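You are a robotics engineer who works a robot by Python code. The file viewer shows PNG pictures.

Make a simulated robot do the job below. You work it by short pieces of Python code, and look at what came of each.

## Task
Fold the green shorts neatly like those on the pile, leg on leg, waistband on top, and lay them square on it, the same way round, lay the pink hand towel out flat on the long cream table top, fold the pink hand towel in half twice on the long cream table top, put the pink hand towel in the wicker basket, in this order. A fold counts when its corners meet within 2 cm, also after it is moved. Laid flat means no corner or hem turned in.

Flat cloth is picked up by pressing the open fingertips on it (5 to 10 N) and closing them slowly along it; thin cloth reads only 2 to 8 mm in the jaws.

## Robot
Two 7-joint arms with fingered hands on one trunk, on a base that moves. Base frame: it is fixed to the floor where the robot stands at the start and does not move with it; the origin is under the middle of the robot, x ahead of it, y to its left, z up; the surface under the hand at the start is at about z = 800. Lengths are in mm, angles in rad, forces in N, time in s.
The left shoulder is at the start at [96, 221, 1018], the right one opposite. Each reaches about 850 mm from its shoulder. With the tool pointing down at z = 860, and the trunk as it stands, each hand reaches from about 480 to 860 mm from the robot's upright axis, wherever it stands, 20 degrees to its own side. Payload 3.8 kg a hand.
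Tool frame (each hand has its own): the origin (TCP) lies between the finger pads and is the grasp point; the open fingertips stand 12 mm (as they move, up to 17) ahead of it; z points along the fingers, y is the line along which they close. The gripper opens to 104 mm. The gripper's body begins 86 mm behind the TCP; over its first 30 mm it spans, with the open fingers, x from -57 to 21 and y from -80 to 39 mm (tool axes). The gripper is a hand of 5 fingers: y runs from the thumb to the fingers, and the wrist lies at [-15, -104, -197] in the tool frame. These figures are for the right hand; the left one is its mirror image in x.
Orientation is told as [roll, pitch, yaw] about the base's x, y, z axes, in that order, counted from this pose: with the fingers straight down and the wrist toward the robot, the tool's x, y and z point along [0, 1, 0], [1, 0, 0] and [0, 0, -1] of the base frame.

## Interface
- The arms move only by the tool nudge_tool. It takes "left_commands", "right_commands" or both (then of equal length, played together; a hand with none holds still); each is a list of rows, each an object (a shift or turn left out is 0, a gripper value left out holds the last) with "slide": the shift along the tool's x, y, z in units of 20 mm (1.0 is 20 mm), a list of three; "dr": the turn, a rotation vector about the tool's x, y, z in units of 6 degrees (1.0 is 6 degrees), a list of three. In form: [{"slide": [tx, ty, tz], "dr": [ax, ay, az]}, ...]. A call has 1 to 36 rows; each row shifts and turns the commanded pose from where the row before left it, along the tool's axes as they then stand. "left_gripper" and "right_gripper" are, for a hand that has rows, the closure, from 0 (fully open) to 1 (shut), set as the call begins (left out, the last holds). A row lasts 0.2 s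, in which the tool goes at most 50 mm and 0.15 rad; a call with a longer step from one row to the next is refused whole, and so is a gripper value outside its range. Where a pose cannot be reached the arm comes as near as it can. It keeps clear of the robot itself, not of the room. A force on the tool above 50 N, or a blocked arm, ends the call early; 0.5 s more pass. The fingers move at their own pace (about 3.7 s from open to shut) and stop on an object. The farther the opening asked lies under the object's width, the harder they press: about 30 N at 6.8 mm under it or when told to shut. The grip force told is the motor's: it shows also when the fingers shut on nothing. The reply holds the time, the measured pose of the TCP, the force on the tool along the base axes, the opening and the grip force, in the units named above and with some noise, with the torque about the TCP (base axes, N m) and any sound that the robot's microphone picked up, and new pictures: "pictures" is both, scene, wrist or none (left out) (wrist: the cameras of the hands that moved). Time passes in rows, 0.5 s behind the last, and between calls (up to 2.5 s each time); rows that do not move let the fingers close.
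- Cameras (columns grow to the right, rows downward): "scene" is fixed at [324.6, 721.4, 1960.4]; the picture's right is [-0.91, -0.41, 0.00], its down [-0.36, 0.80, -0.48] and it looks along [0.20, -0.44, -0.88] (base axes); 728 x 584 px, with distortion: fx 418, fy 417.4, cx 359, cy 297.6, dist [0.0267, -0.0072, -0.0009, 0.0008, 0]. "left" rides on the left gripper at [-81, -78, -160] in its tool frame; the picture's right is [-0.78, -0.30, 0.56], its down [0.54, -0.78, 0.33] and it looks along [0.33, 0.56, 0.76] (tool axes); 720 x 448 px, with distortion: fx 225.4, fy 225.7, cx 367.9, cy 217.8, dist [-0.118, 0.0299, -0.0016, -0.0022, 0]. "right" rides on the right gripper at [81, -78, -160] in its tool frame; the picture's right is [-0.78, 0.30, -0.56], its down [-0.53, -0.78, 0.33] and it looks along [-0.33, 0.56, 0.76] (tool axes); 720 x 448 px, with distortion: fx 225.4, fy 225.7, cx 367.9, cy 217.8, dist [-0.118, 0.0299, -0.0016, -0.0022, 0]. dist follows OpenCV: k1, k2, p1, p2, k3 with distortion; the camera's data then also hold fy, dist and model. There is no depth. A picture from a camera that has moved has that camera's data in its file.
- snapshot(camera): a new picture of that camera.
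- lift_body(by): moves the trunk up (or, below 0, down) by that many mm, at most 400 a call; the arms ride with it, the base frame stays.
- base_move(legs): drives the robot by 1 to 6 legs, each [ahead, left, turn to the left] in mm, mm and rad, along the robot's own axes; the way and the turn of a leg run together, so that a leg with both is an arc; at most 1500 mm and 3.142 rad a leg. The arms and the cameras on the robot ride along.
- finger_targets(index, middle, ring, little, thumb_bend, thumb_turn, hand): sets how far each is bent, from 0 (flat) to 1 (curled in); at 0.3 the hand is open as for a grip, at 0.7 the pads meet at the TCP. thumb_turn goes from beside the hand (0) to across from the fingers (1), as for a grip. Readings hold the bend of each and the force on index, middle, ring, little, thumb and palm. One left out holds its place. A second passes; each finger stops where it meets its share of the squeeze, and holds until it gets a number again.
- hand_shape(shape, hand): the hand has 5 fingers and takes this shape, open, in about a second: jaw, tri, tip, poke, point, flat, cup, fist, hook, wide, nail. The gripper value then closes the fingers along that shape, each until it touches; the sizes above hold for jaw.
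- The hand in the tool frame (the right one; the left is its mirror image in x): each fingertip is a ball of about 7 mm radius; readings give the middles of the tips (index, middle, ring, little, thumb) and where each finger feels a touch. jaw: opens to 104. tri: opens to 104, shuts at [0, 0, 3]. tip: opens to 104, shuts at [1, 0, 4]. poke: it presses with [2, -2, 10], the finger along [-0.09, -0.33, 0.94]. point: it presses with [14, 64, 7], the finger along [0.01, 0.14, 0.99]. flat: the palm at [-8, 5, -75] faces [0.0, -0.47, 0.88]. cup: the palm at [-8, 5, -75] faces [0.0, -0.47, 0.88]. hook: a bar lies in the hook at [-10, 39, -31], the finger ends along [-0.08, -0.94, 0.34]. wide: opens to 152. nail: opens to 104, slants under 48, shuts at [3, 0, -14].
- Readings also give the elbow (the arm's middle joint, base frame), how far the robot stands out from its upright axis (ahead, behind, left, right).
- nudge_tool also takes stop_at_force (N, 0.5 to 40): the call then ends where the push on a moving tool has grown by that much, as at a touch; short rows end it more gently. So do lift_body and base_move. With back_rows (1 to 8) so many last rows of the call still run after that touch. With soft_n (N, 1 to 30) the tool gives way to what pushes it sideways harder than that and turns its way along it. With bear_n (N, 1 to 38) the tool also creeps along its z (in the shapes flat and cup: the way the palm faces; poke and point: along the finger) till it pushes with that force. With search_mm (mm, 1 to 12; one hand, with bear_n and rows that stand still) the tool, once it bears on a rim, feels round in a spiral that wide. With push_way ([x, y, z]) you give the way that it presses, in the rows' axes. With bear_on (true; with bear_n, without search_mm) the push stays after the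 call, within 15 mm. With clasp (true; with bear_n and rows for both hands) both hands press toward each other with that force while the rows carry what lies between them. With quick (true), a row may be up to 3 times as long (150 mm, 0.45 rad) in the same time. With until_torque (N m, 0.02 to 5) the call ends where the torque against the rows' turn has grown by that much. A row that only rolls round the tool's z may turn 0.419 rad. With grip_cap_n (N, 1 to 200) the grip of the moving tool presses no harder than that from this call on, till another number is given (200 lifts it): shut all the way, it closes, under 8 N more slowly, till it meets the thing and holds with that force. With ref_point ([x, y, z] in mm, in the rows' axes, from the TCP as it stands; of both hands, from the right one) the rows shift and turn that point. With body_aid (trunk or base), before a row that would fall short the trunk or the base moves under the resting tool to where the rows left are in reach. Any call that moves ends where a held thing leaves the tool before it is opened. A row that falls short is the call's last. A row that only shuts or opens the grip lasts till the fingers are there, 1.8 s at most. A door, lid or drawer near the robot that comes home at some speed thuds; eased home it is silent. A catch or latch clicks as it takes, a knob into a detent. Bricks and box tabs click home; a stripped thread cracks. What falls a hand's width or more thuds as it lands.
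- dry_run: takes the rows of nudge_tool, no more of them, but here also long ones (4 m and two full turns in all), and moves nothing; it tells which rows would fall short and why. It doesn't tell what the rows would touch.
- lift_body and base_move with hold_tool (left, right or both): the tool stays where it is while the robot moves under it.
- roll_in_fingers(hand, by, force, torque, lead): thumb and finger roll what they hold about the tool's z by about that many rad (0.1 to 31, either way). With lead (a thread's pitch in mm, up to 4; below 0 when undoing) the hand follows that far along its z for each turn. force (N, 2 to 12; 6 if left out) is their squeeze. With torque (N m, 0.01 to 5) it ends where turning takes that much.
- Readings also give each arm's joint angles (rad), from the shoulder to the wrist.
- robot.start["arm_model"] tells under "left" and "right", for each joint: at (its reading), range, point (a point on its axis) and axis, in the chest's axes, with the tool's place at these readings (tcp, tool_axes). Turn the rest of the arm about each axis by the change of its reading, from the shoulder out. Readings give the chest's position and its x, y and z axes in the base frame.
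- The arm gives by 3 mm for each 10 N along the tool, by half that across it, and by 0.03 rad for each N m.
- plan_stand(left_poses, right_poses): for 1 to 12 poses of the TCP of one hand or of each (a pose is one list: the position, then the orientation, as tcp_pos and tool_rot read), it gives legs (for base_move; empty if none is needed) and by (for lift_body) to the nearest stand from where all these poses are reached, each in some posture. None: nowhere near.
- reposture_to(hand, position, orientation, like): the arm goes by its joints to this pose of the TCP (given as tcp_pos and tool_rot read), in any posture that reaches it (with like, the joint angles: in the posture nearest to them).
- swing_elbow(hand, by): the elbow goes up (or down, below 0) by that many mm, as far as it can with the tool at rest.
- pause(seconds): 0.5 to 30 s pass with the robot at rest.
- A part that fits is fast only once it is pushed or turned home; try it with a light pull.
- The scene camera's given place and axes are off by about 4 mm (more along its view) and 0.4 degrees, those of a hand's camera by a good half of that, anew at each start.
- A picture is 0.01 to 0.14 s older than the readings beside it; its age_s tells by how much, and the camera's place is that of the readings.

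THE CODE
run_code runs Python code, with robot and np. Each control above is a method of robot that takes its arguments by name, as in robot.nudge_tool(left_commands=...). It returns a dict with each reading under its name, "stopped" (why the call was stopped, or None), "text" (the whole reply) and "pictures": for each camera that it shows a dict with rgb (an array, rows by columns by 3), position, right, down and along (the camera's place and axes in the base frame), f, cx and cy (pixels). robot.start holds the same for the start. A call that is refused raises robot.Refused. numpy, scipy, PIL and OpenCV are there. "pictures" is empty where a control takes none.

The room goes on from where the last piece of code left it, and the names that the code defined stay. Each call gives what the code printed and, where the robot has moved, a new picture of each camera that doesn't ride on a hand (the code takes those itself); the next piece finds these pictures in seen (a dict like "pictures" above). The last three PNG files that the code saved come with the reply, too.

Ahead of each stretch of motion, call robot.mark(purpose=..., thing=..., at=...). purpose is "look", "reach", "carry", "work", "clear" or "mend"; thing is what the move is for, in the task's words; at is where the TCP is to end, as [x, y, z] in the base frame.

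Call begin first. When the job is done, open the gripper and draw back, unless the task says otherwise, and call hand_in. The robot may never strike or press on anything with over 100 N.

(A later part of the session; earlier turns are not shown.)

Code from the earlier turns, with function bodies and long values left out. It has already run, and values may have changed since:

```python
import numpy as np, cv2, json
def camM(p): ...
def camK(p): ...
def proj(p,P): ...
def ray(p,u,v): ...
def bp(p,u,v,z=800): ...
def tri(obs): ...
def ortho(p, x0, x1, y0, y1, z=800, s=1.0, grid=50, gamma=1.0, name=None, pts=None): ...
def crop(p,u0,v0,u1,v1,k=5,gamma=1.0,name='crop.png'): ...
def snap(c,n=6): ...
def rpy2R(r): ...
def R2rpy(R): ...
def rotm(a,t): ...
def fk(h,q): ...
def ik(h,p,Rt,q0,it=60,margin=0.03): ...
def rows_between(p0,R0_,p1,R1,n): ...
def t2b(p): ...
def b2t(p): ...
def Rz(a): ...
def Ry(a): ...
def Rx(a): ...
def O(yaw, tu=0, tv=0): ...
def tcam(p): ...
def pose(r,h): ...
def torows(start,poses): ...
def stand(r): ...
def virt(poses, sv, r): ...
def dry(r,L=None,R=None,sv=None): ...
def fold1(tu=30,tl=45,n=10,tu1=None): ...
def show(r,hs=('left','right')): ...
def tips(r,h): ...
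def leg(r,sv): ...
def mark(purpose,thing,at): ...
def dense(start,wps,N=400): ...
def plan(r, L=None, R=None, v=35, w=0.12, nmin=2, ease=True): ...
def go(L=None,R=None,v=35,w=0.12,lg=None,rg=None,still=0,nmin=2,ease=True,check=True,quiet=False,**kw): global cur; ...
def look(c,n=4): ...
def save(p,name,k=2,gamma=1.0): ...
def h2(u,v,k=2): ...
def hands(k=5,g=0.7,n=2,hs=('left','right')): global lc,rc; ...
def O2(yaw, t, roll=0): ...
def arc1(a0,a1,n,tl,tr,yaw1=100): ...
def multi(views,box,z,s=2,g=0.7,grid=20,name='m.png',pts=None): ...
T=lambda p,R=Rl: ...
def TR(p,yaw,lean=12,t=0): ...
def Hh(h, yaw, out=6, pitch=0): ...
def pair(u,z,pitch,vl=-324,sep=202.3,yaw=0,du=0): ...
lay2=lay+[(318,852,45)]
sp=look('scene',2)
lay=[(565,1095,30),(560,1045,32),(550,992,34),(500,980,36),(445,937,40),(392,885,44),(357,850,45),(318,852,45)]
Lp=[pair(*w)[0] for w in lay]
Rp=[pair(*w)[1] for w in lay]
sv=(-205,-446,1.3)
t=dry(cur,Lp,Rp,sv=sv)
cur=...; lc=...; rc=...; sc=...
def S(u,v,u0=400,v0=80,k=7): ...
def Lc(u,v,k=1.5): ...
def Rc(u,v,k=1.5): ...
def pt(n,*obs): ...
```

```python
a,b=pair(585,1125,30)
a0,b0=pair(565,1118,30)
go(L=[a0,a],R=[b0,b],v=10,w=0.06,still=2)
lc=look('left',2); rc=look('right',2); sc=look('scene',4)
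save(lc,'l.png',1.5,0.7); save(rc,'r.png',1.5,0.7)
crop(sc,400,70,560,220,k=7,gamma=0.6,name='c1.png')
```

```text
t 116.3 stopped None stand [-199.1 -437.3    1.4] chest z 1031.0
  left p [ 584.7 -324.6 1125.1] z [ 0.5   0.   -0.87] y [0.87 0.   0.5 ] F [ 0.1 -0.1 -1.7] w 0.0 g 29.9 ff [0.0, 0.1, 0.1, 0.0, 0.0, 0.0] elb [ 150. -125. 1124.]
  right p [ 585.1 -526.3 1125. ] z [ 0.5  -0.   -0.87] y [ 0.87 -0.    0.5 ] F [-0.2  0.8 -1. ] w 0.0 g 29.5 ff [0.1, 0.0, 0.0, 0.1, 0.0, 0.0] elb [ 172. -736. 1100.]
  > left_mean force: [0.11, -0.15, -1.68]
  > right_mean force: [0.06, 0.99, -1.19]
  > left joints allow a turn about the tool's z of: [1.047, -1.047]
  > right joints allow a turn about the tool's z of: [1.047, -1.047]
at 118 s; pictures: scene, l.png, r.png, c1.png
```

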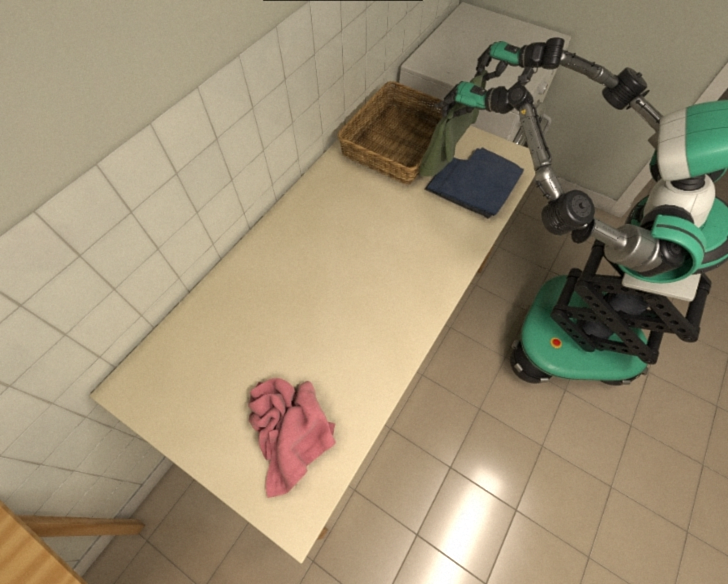

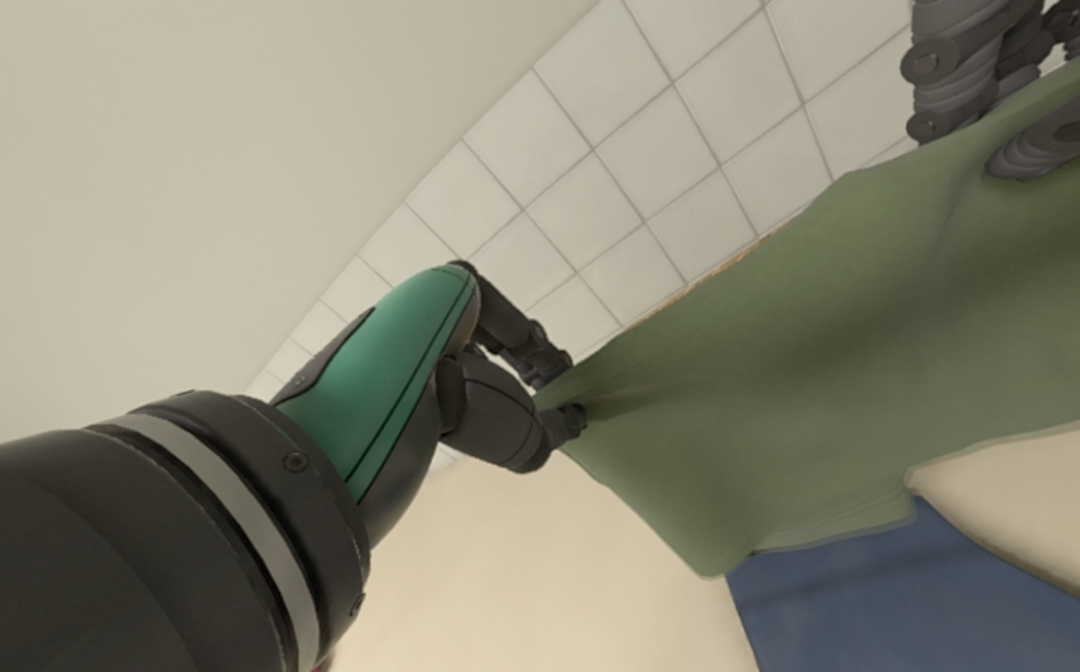

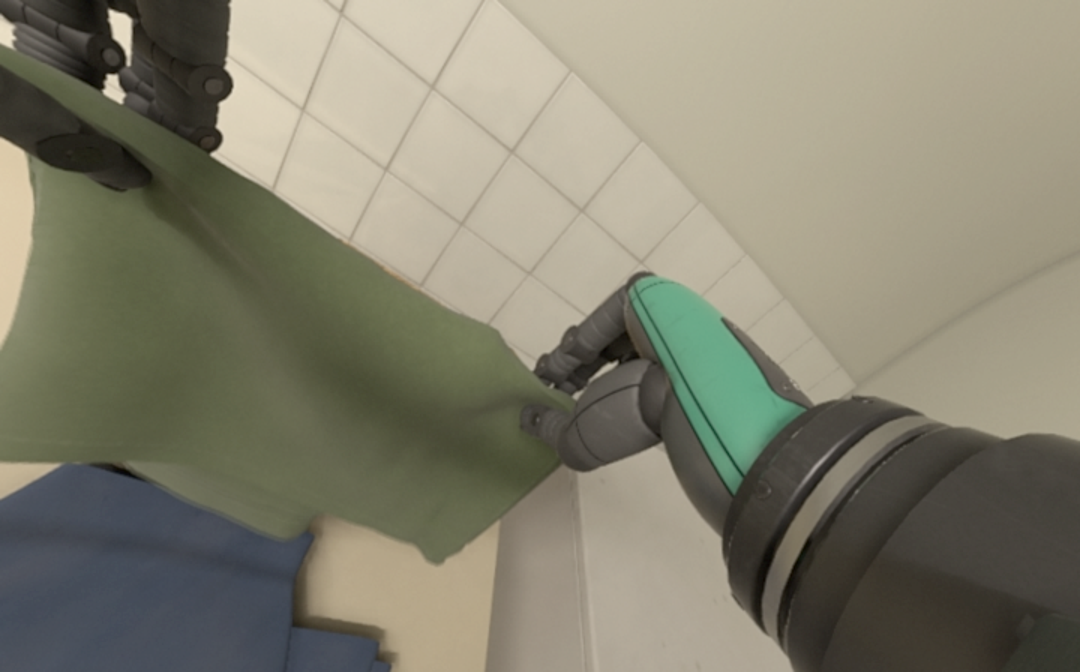

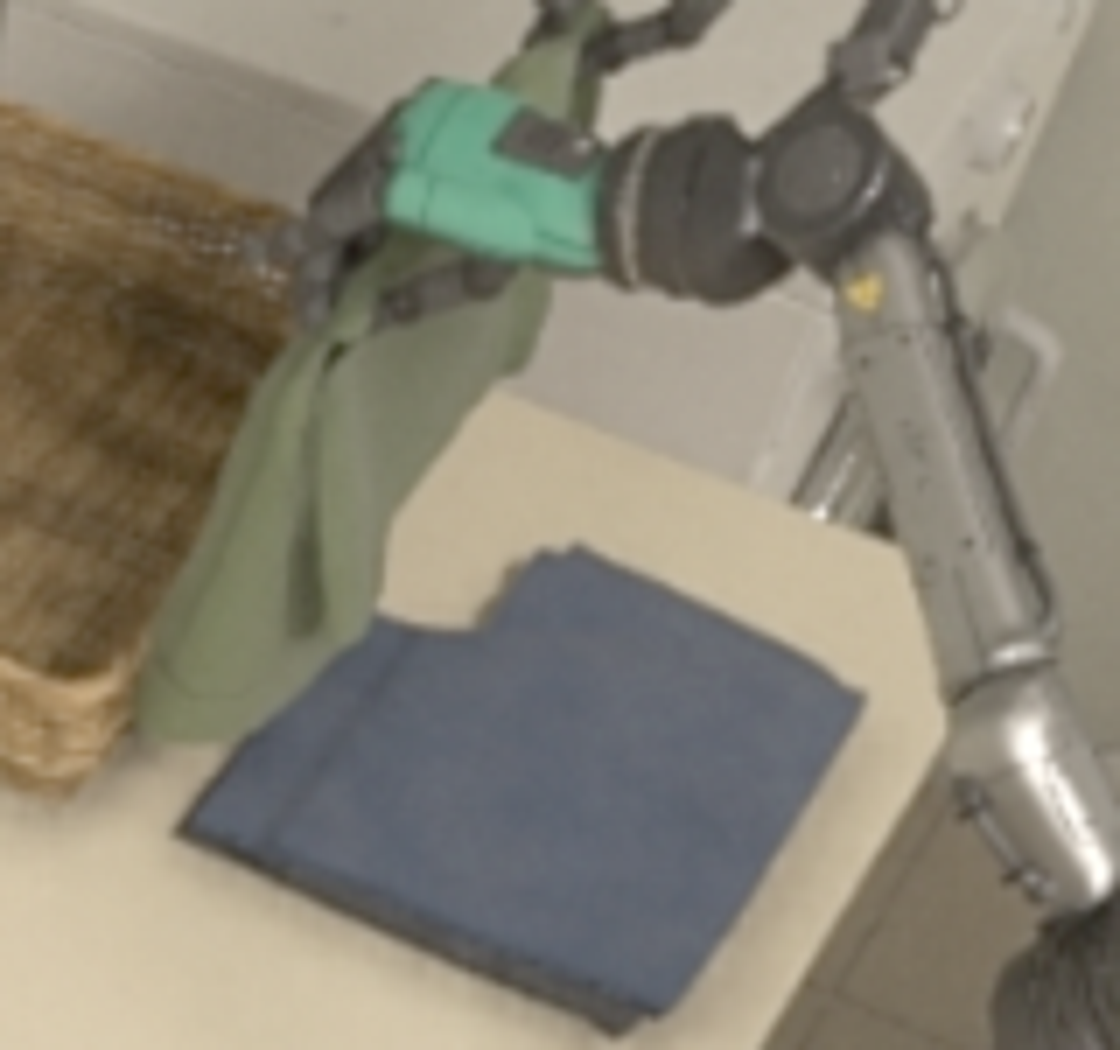

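```python
S2=lambda u,v: S(u,v,400,70)
pt('pile waist outer',Rc(315,533),S2(378,612))
pt('pile waist outer L',Lc(915,495),S2(378,612),Rc(315,533))
pt('pile notch',Rc(291,627),S2(480,630))
pt('pile hem c1',Rc(378,641),S2(540,550))
pt('pile hem c2',Rc(390,663),S2(578,543))
pt('pile far left',Rc(68,464),S2(190,825),Lc(725,575))
pt('waist outer',Lc(915,520),Rc(290,541),S2(372,635))
pt('hem outer',Rc(436,562),S2(510,378))
pt('hem inner',Lc(708,578),S2(325,630))
pt('left thumb',(sc,*proj(sc,tips(cur,'left')[4])),Rc(140,178))
print(tips(cur,'left')[4],(proj(sc,tips(cur,'left')[4])-[400,70])*7,(proj(sc,tips(cur,'right')[4])-[400,70])*7,proj(rc,tips(cur,'left')[4])*1.5,proj(lc,tips(cur,'right')[4])*1.5)
for z in (812,822,832): print(z,[bp(sc,*S2(u,v)[1:],z).round(0) for u,v in((190,825),(655,1018),(865,695),(378,612))],[bp(rc,*Rc(u,v)[1:],z).round(0) for u,v in((68,464),(315,533))])
```

```text
pile waist outer [ 585.9 -473.2  831.1] [11.5 11.5]
pile waist outer L [ 588.3 -477.9  828.7] [ 6.1 13.3 10.7]
pile notch [ 527.4 -495.1  821.7] [3.1 3.1]
pile hem c1 [ 528.5 -569.7  820.8] [5.2 5.2]
pile hem c2 [ 514.7 -587.2  819.3] [6.4 6.4]
pile far left [ 592.3 -293.7  815.9] [7.9 0.8 8.2]
waist outer [ 578.9 -463.9  823. ] [ 6.9 10.1  7.3]
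hem outer [ 568.8 -568.4  915.8] [3.7 3.7]
hem inner [ 547.5 -318.7  943. ] [6.8 6.8]
left thumb [ 572.6 -327.5 1114.5] [1.2 1.2]
[ 570.95524425 -325.03551121 1115.38163561] [366.06624027 297.80241638] [562.61433557  51.3937442 ] [122.19199397 172.500664  ] [978.04846564 170.58182702]
812 [array([ 594., -296.,  812.]), array([ 336., -306.,  812.]), array([ 332., -570.,  812.]), array([ 580., -488.,  812.])] [array([ 601., -287.,  812.]), array([ 606., -476.,  812.])]
822 [array([ 590., -287.,  822.]), array([ 335., -296.,  822.]), array([ 331., -558.,  822.]), array([ 577., -477.,  822.])] [array([ 597., -291.,  822.]), array([ 602., -475.,  822.])]
832 [array([ 587., -278.,  832.]), array([ 334., -287.,  832.]), array([ 330., -546.,  832.]), array([ 574., -466.,  832.])] [array([ 593., -295.,  832.]), array([ 598., -474.,  832.])]
at 118 s; pictures: none, as the robot has not moved
```

```python
def gop(ws,**kw):
    return go(L=[pair(*w)[0] for w in ws],R=[pair(*w)[1] for w in ws],**kw)
def views(box=(400,70,560,220),k=7,g=0.7):
    global lc,rc,sc
    lc=look('left',2); rc=look('right',2); sc=look('scene',4)
    save(lc,'l.png',1.5,g); save(rc,'r.png',1.5,g)
    crop(sc,*box,k=k,gamma=0.6,name='c1.png')
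gop([(606,1118,35),(606,1070,40),(592,1030,45),(572,1002,48)],v=14,w=0.06)
views()
```

```text
t 120.6 stopped None stand [-199.1 -437.3    1.4] chest z 1030.7
  left p [ 571.2 -324.1 1002.1] z [ 0.74  0.   -0.67] y [ 0.67 -0.    0.74] F [-0.   0.1 -0.6] w 0.0 g 29.6 ff [0.0, 0.0, 0.0, 0.0, 0.0, 0.0] elb [ 139.  -60. 1045.]
  right p [ 571.6 -526.7 1002.3] z [ 0.74  0.   -0.67] y [0.67 0.   0.74] F [-0.2  0.9 -0.5] w 0.0 g 30.1 ff [0.1, 0.1, 0.0, 0.0, 0.0, 0.0] elb [ 156. -802. 1011.]
  > left joints allow a turn about the tool's z of: [1.047, -2.094]
  > right joints allow a turn about the tool's z of: [2.269, -0.873]
at 124 s; pictures: scene, l.png, r.png, c1.png
```

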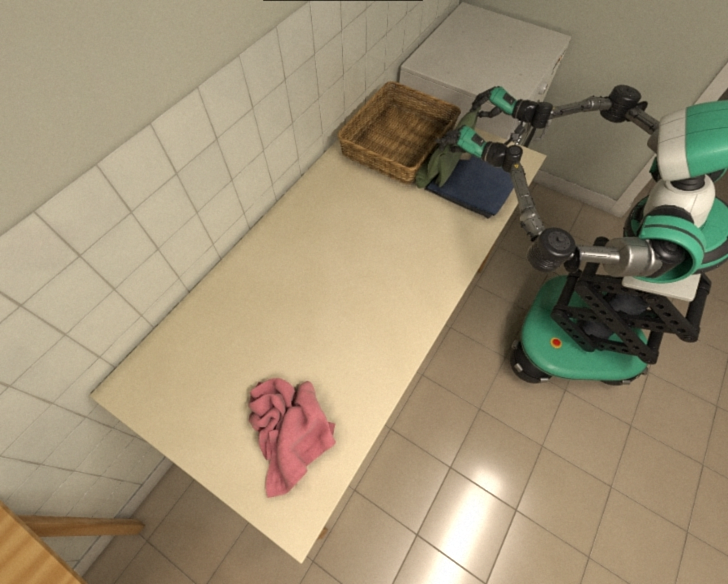

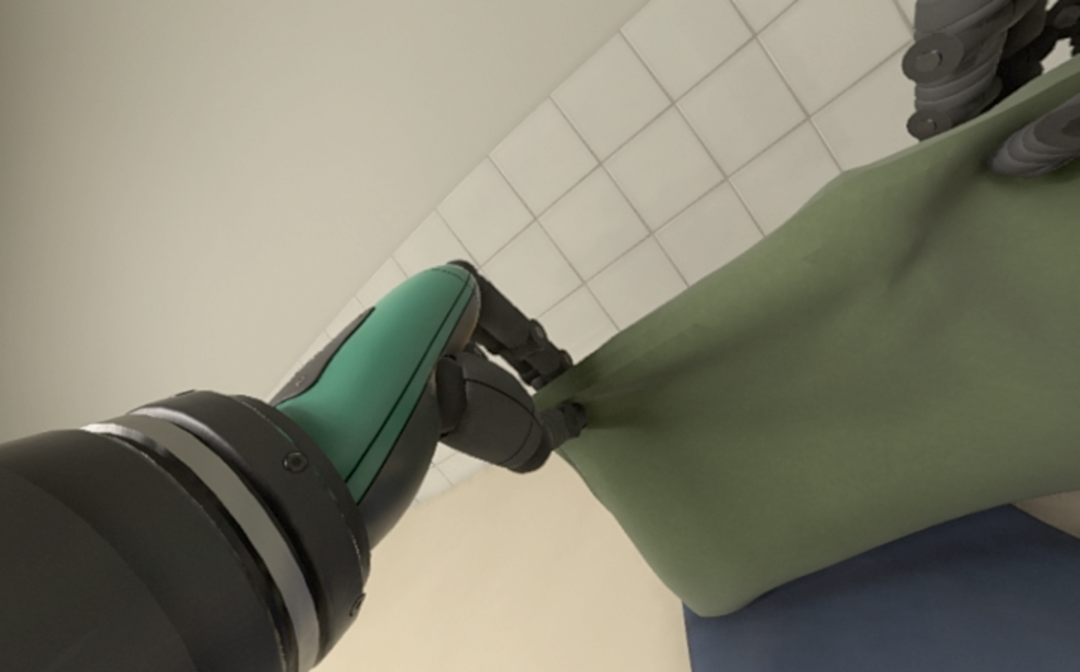

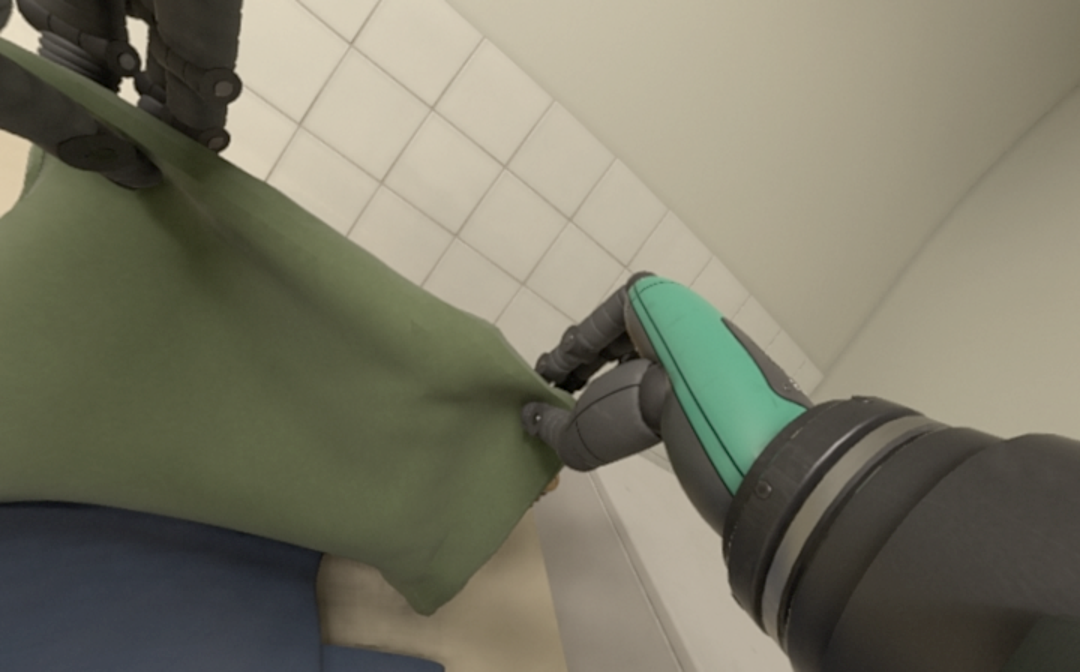

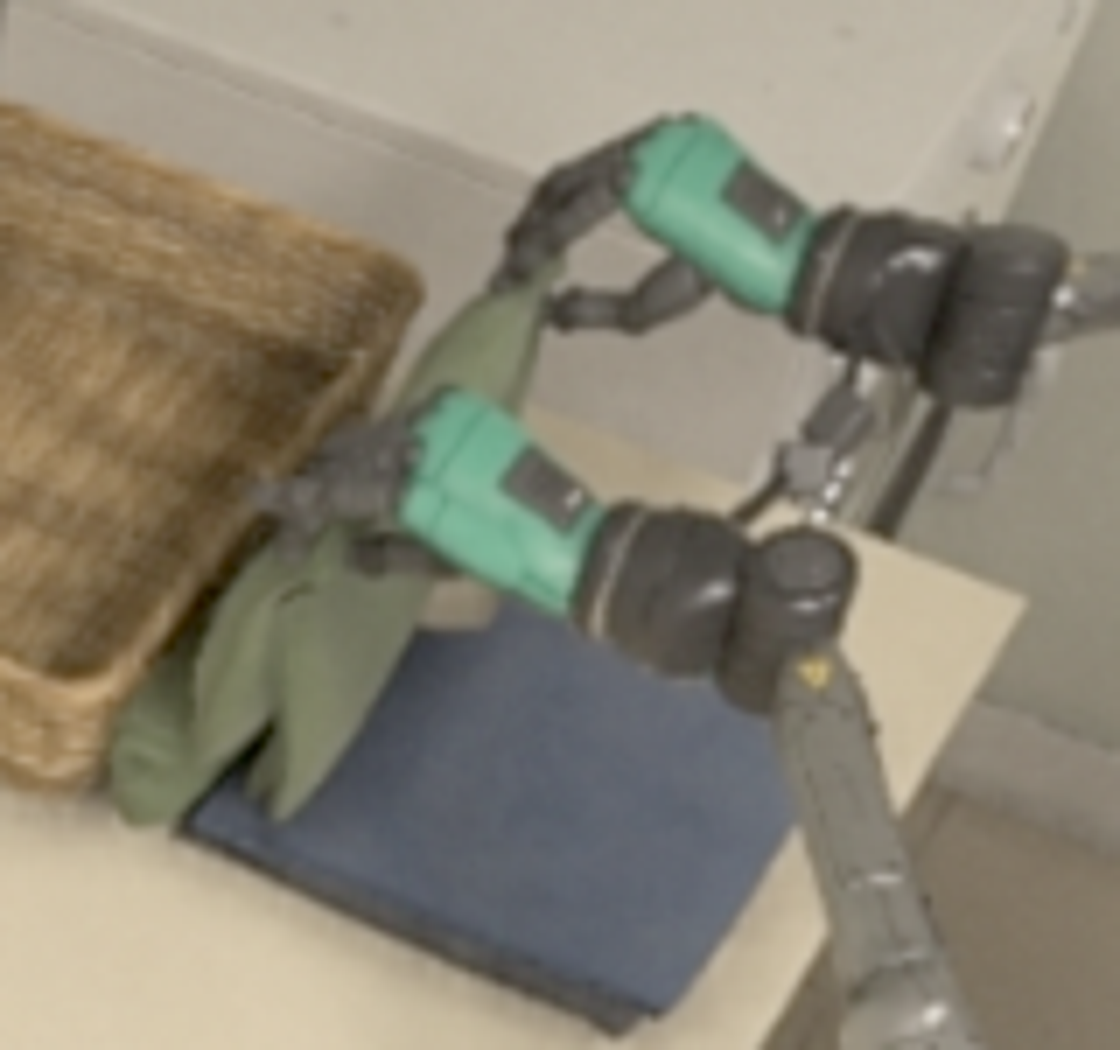

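```python
gop([(520,990,48),(470,962,48),(420,918,48)],v=14,w=0.06)
views((400,100,560,250))
```

```text
t 129.4 stopped None stand [-199.1 -437.3    1.4] chest z 1031.9
  left p [ 420.9 -323.8  917.5] z [ 0.74 -0.   -0.67] y [0.67 0.   0.74] F [ 0.2  0.3 -0.9] w 0.0 g 29.6 ff [0.0, 0.0, 0.0, 0.0, 0.0, 0.1] elb [  92.   -2. 1012.]
  right p [ 420.1 -525.6  918. ] z [ 0.74 -0.   -0.67] y [ 0.67 -0.    0.74] F [-0.2  0.7 -0.8] w 0.0 g 30.0 ff [0.1, 0.0, 0.0, 0.0, 0.0, 0.0] elb [ 111. -856.  976.]
  > left joints allow a turn about the tool's z of: [1.396, -1.047]
  > right joints allow a turn about the tool's z of: [0.873, -1.396]
at 130 s; pictures: scene, l.png, r.png, c1.png
```

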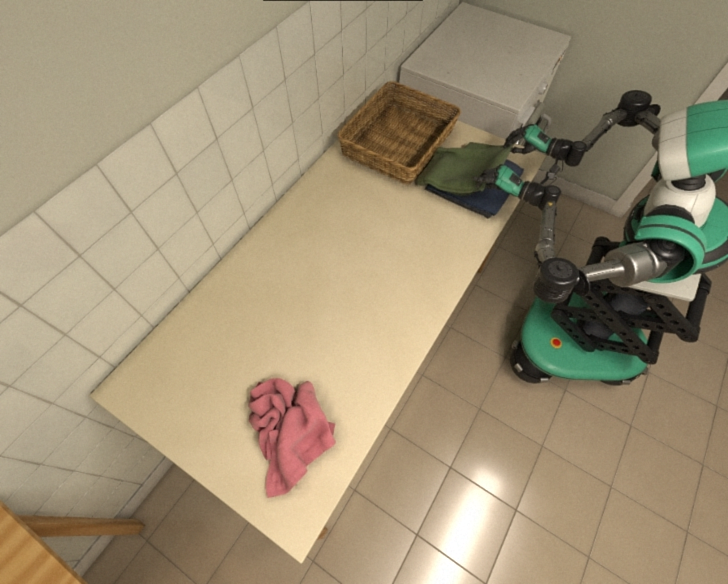

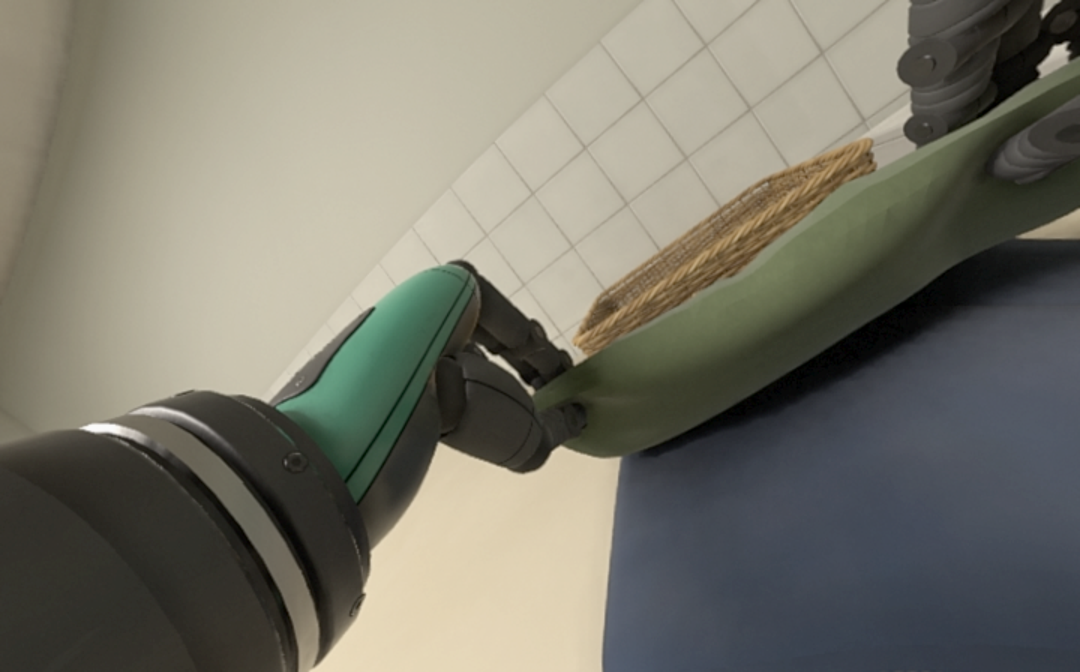

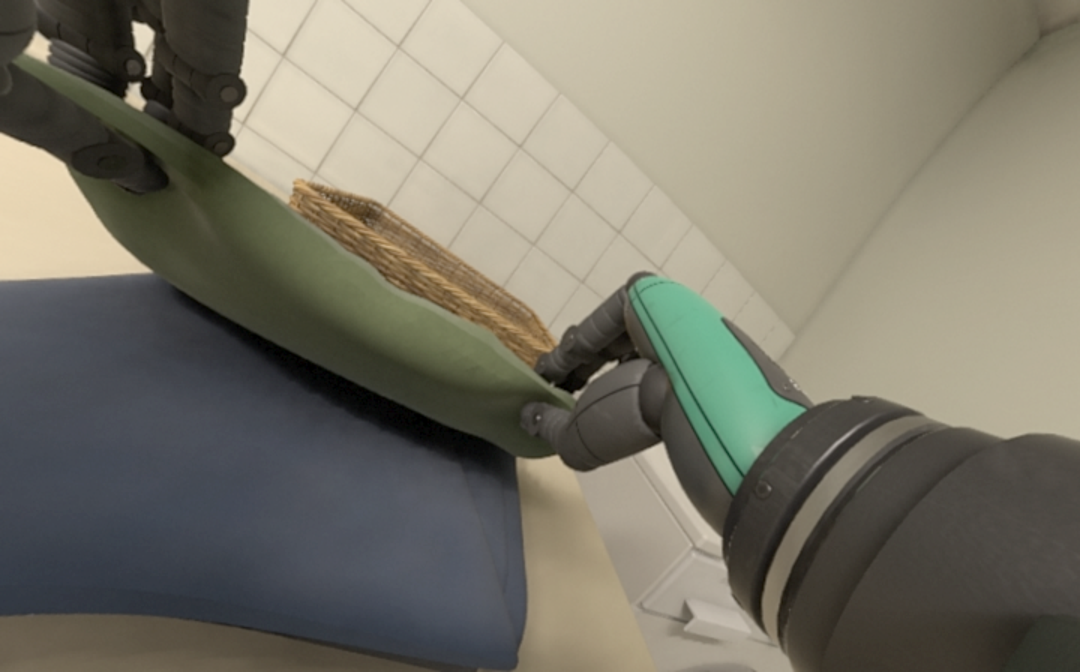

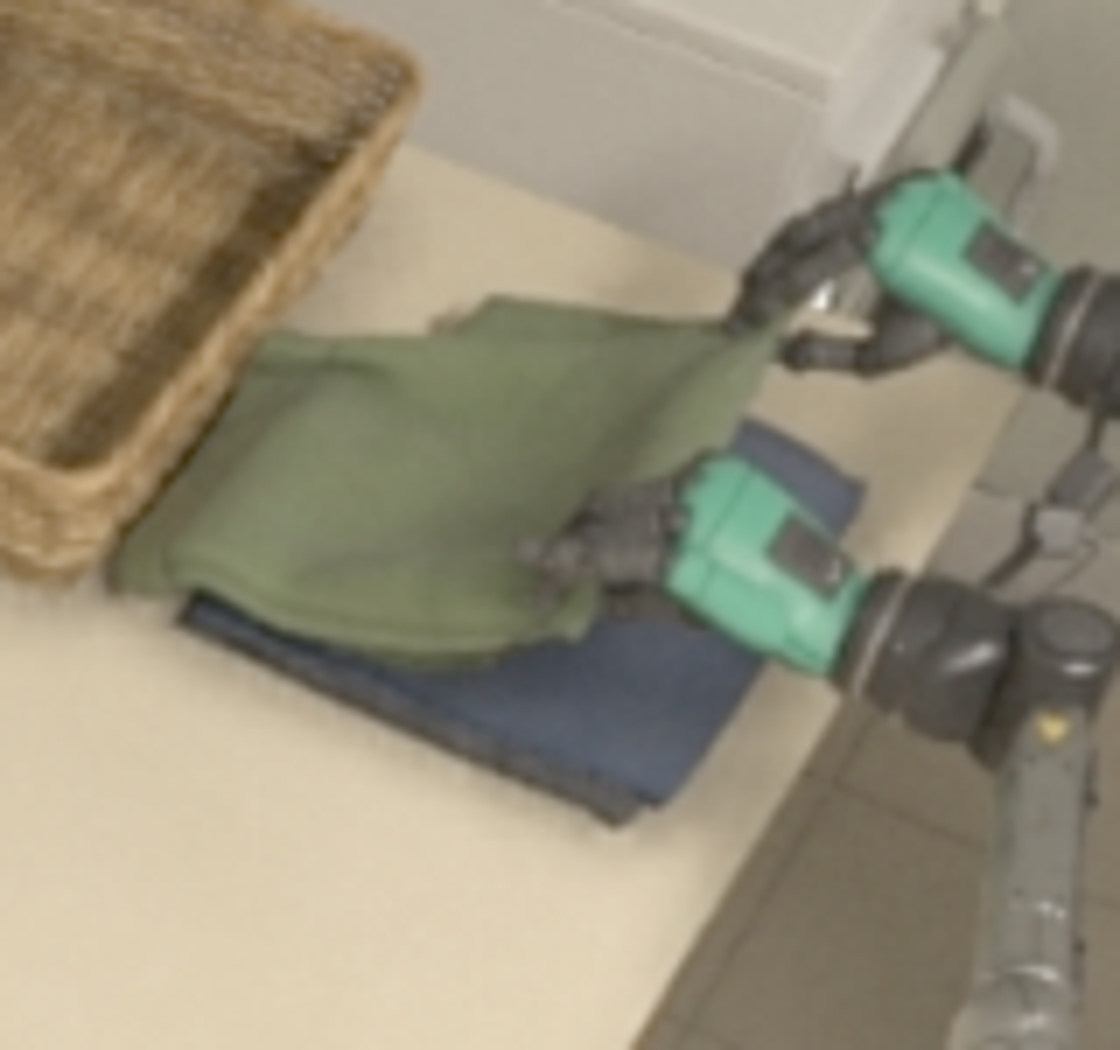

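```python
mark('carry','green shorts',[352,-425,852])
gop([(380,885,48),(352,858,48)],v=10,w=0.06)
views((400,100,560,250))
ortho(sc,280,700,-680,-220,z=835,s=2.4,grid=20,gamma=0.6,name='c1.png')
```

```text
t 132.6 stopped None stand [-199.1 -437.3    1.4] chest z 1029.8
  left p [ 351.2 -323.9  858.2] z [ 0.74  0.   -0.67] y [0.67 0.   0.74] F [ 0.9  0.4 -0.1] w 0.0 g 29.8 ff [0.0, 0.0, 0.0, 0.0, 0.1, 0.0] elb [ 79.   9. 982.]
  right p [ 352.1 -526.4  858.1] z [ 0.75  0.   -0.67] y [0.67 0.   0.75] F [0.6 0.4 0.2] w 0.0 g 29.8 ff [0.0, 0.1, 0.0, 0.0, 0.0, 0.0] elb [  94. -866.  947.]
  > left joints allow a turn about the tool's z of: [1.571, -0.698]
  > right joints allow a turn about the tool's z of: [1.745, -5.585]
at 133 s; pictures: scene, l.png, r.png, c1.png
```

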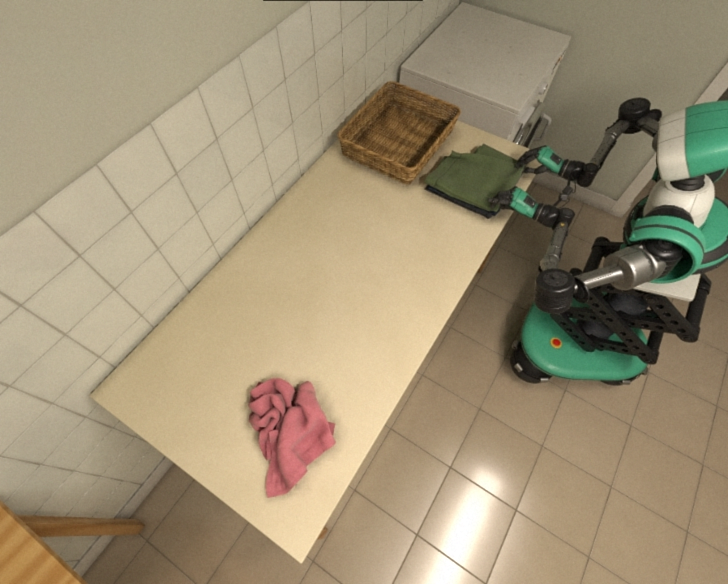

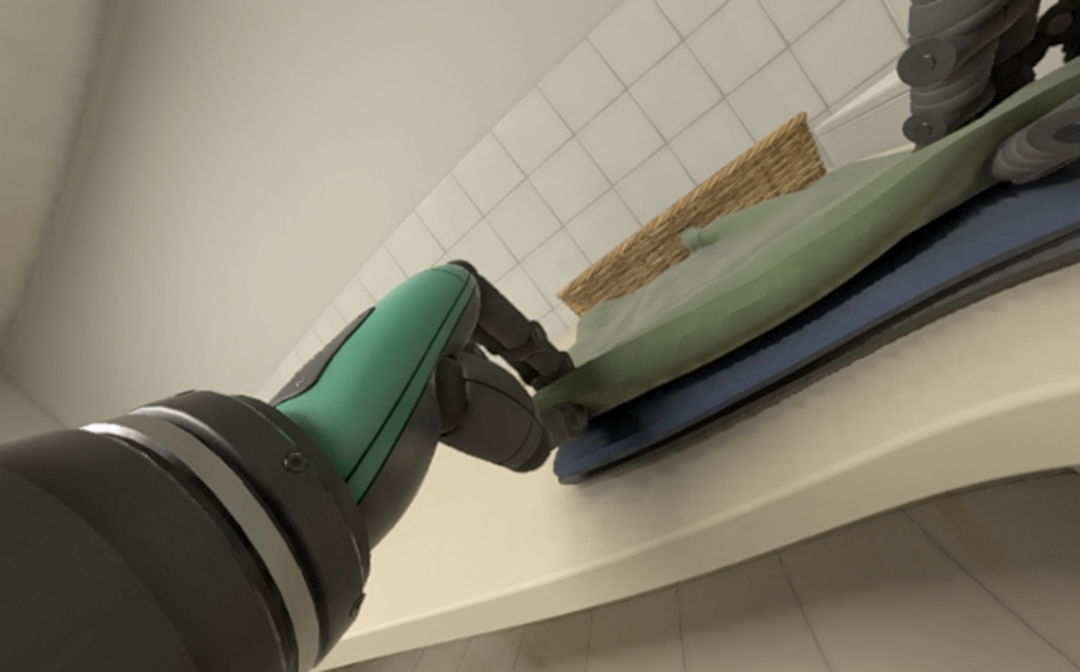

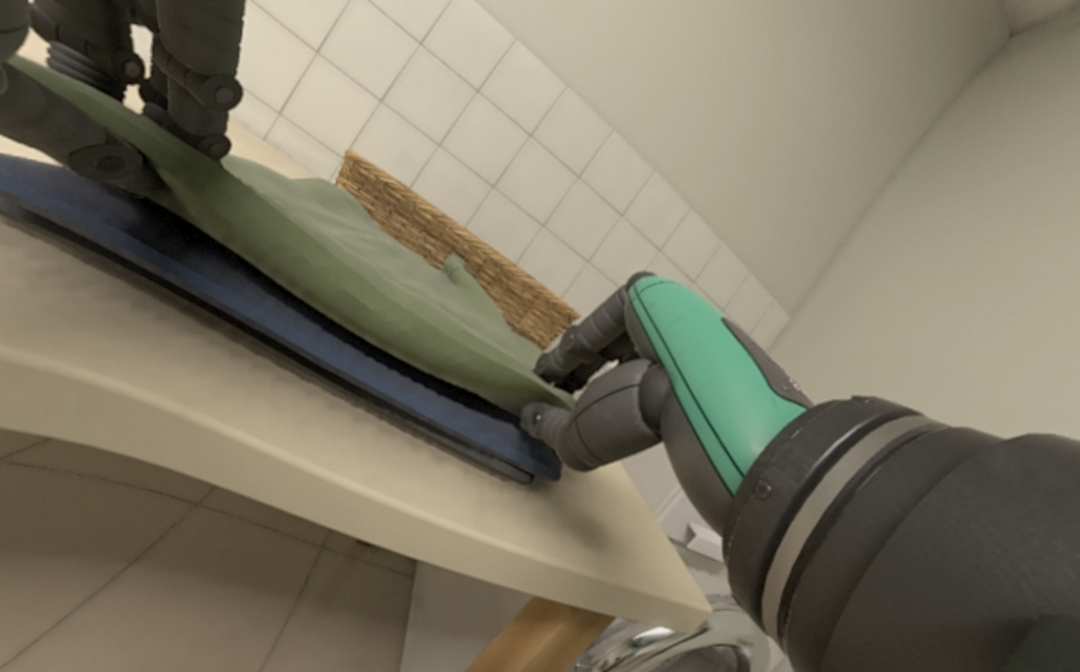

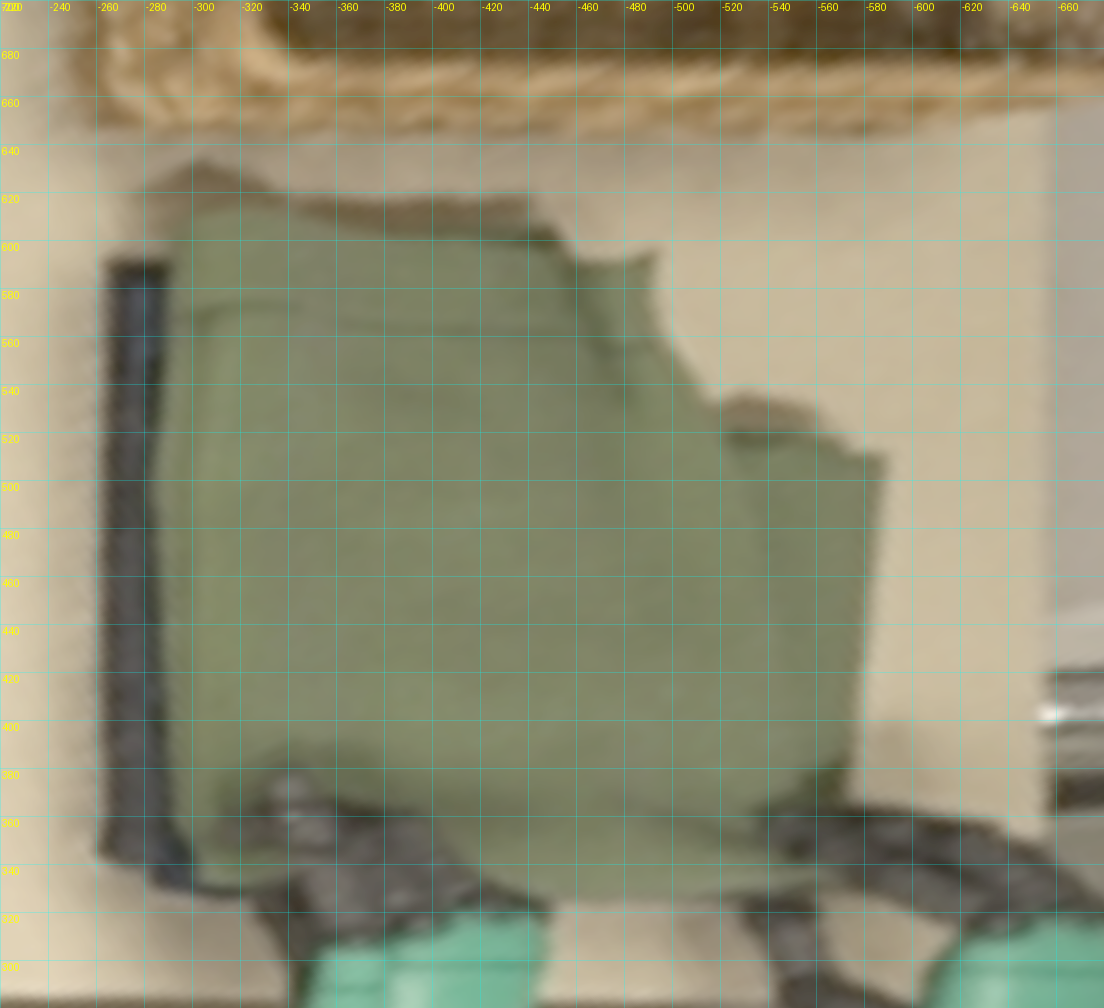

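```python
mark('clear','green shorts',[325,-425,930])
gop([(350,856,48)],nmin=6,ease=False,lg=0.66,rg=0.66,quiet=True)
gop([(322,856,46),(318,880,40),(335,945,25)],v=14,w=0.08)
views((400,100,560,250))
ortho(sc,280,700,-680,-220,z=835,s=2.4,grid=20,gamma=0.6,name='c1.png')
```

```text
Traceback (most recent call last):
  File "code47", line 4, in <module>
    gop([(322,856,46),(318,880,40),(335,945,25)],v=14,w=0.08)
    ~~~^^^^^^^^^^^^^^^^^^^^^^^^^^^^^^^^^^^^^^^^^^^^^^^^^^^^^^
  File "code44", line 3, in gop
    return go(L=[pair(*w)[0] for w in ws],R=[pair(*w)[1] for w in ws],**kw)
  File "code8", line 49, in go
    if 'fall short' in t: raise Exception(t)
                          ^^^^^^^^^^^^^^^^^^
Exception: left hand would fall short: row 5 (row 5: joint 4 at its end (1 is at the shoulder); short by 14.0 mm and 0.035 rad; another posture of the arm reaches the last pose; with body_aid the robot looks for a place from which the rows are in reach)
right hand would fall short: row 5 (row 5: joint 4 at its end (1 is at the shoulder); short by 14.0 mm and 0.035 rad; another posture of the arm reaches the last pose; with body_aid the robot looks for a place from which the rows are in reach)
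left fingertips at the last pose, as now bent (base frame): [[308.0, -379.0, 951.0], [311.0, -362.0, 951.0], [312.0, -345.0, 954.0], [311.0, -330.0, 967.0], [263.0, -366.0, 931.0]]
right fingertips at the last pose, as now bent (base frame): [[280.0, -567.0, 952.0], [278.0, -584.0, 952.0], [274.0, -601.0, 955.0], [269.0, -614.0, 967.0], [233.0, -567.0, 931.0]]
at 136 s; pictures: scene
```

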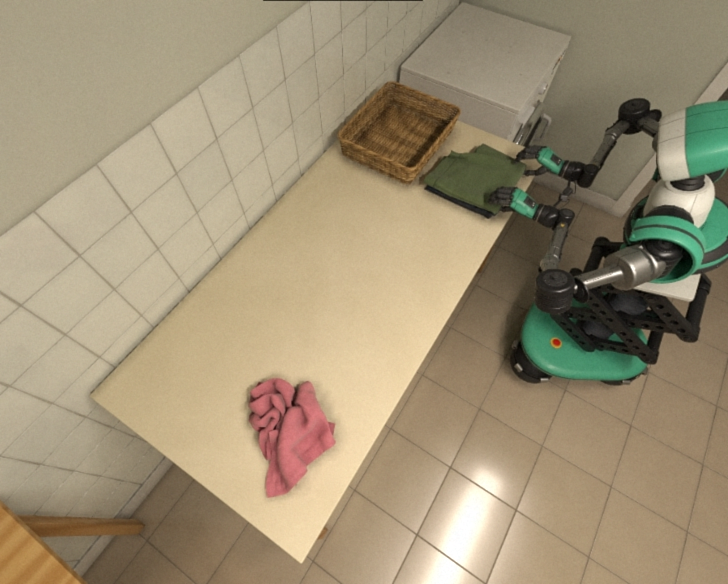

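```python
gop([(324,854,38),(322,885,22),(380,965,12)],v=14,w=0.08)
views((400,100,560,250))
ortho(sc,280,700,-680,-220,z=835,s=2.4,grid=20,gamma=0.6,name='c1.png')
```

```text
t 139.1 stopped None stand [-199.1 -437.3    1.4] chest z 1030.9
  left p [ 380.7 -324.7  964.7] z [ 0.2  -0.   -0.98] y [ 0.98 -0.    0.2 ] F [ 0.2  0.6 -0.1] w 35.5 g 0.0 ff [0.1, 0.0, 0.0, 0.0, 0.0, 0.0] elb [ 104.  -17. 1065.]
  right p [ 381.1 -526.4  964.1] z [ 0.2   0.   -0.98] y [0.98 0.   0.2 ] F [-0.2  0.8  0.2] w 36.7 g 0.0 ff [0.0, 0.0, 0.0, 0.0, 0.0, 0.1] elb [ 135. -834. 1024.]
  > left joints allow a turn about the tool's z of: [3.665, -2.443]
  > right joints allow a turn about the tool's z of: [2.269, -3.665]
at 139 s; pictures: scene, l.png, r.png, c1.png
```

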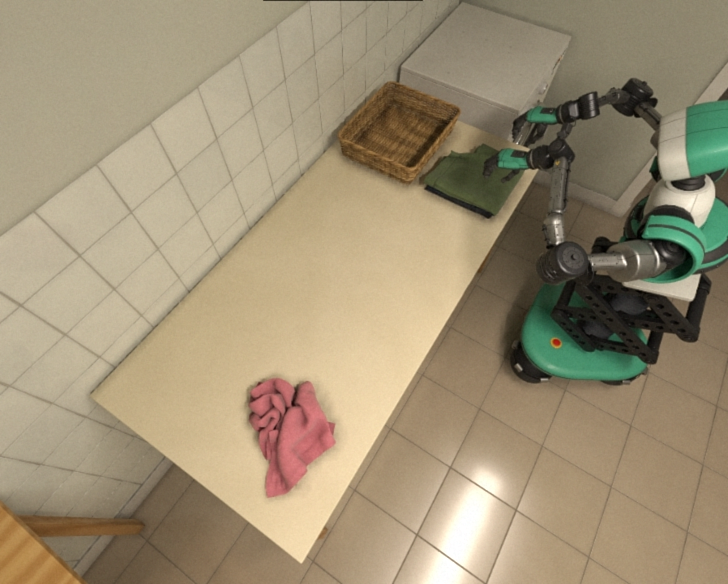

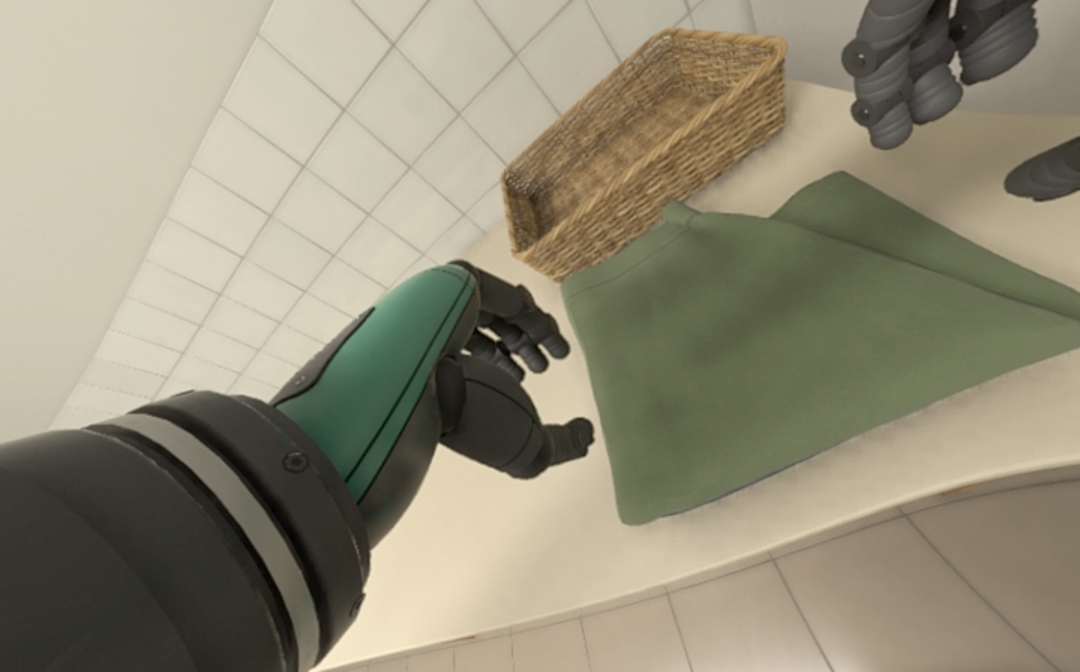

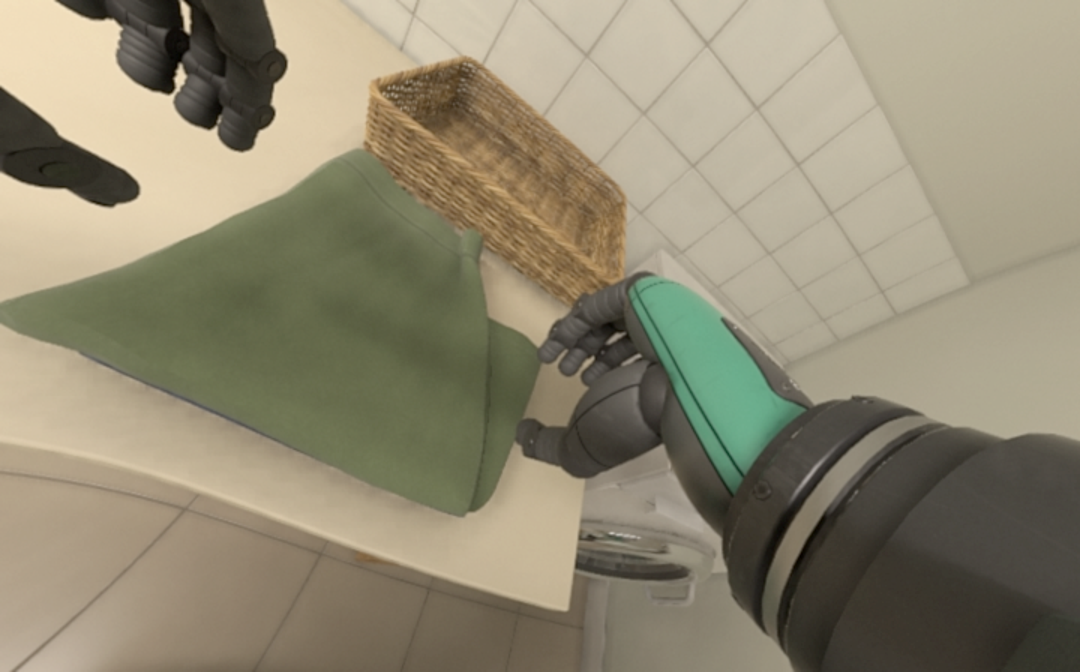

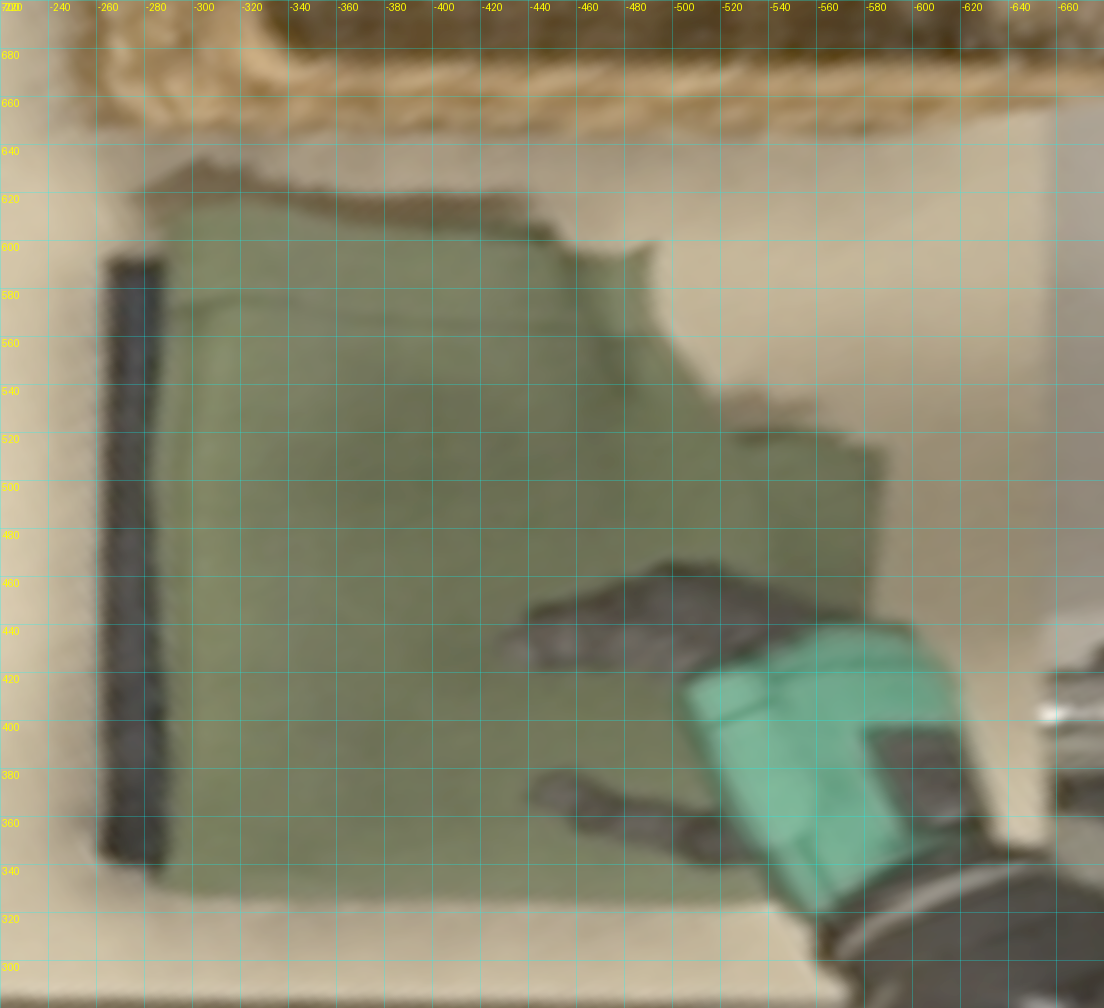

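```python
lc=look('left',6); rc=look('right',6); sc=look('scene',8)
crop(lc,425,115,485,165,k=14,gamma=0.7,name='c1.png')
crop(rc,285,135,345,195,k=14,gamma=0.7,name='c2.png')
crop(sc,425,135,495,195,k=14,gamma=0.6,name='c3.png')
```

```text
at 139 s; pictures: c1.png, c2.png, c3.png
```

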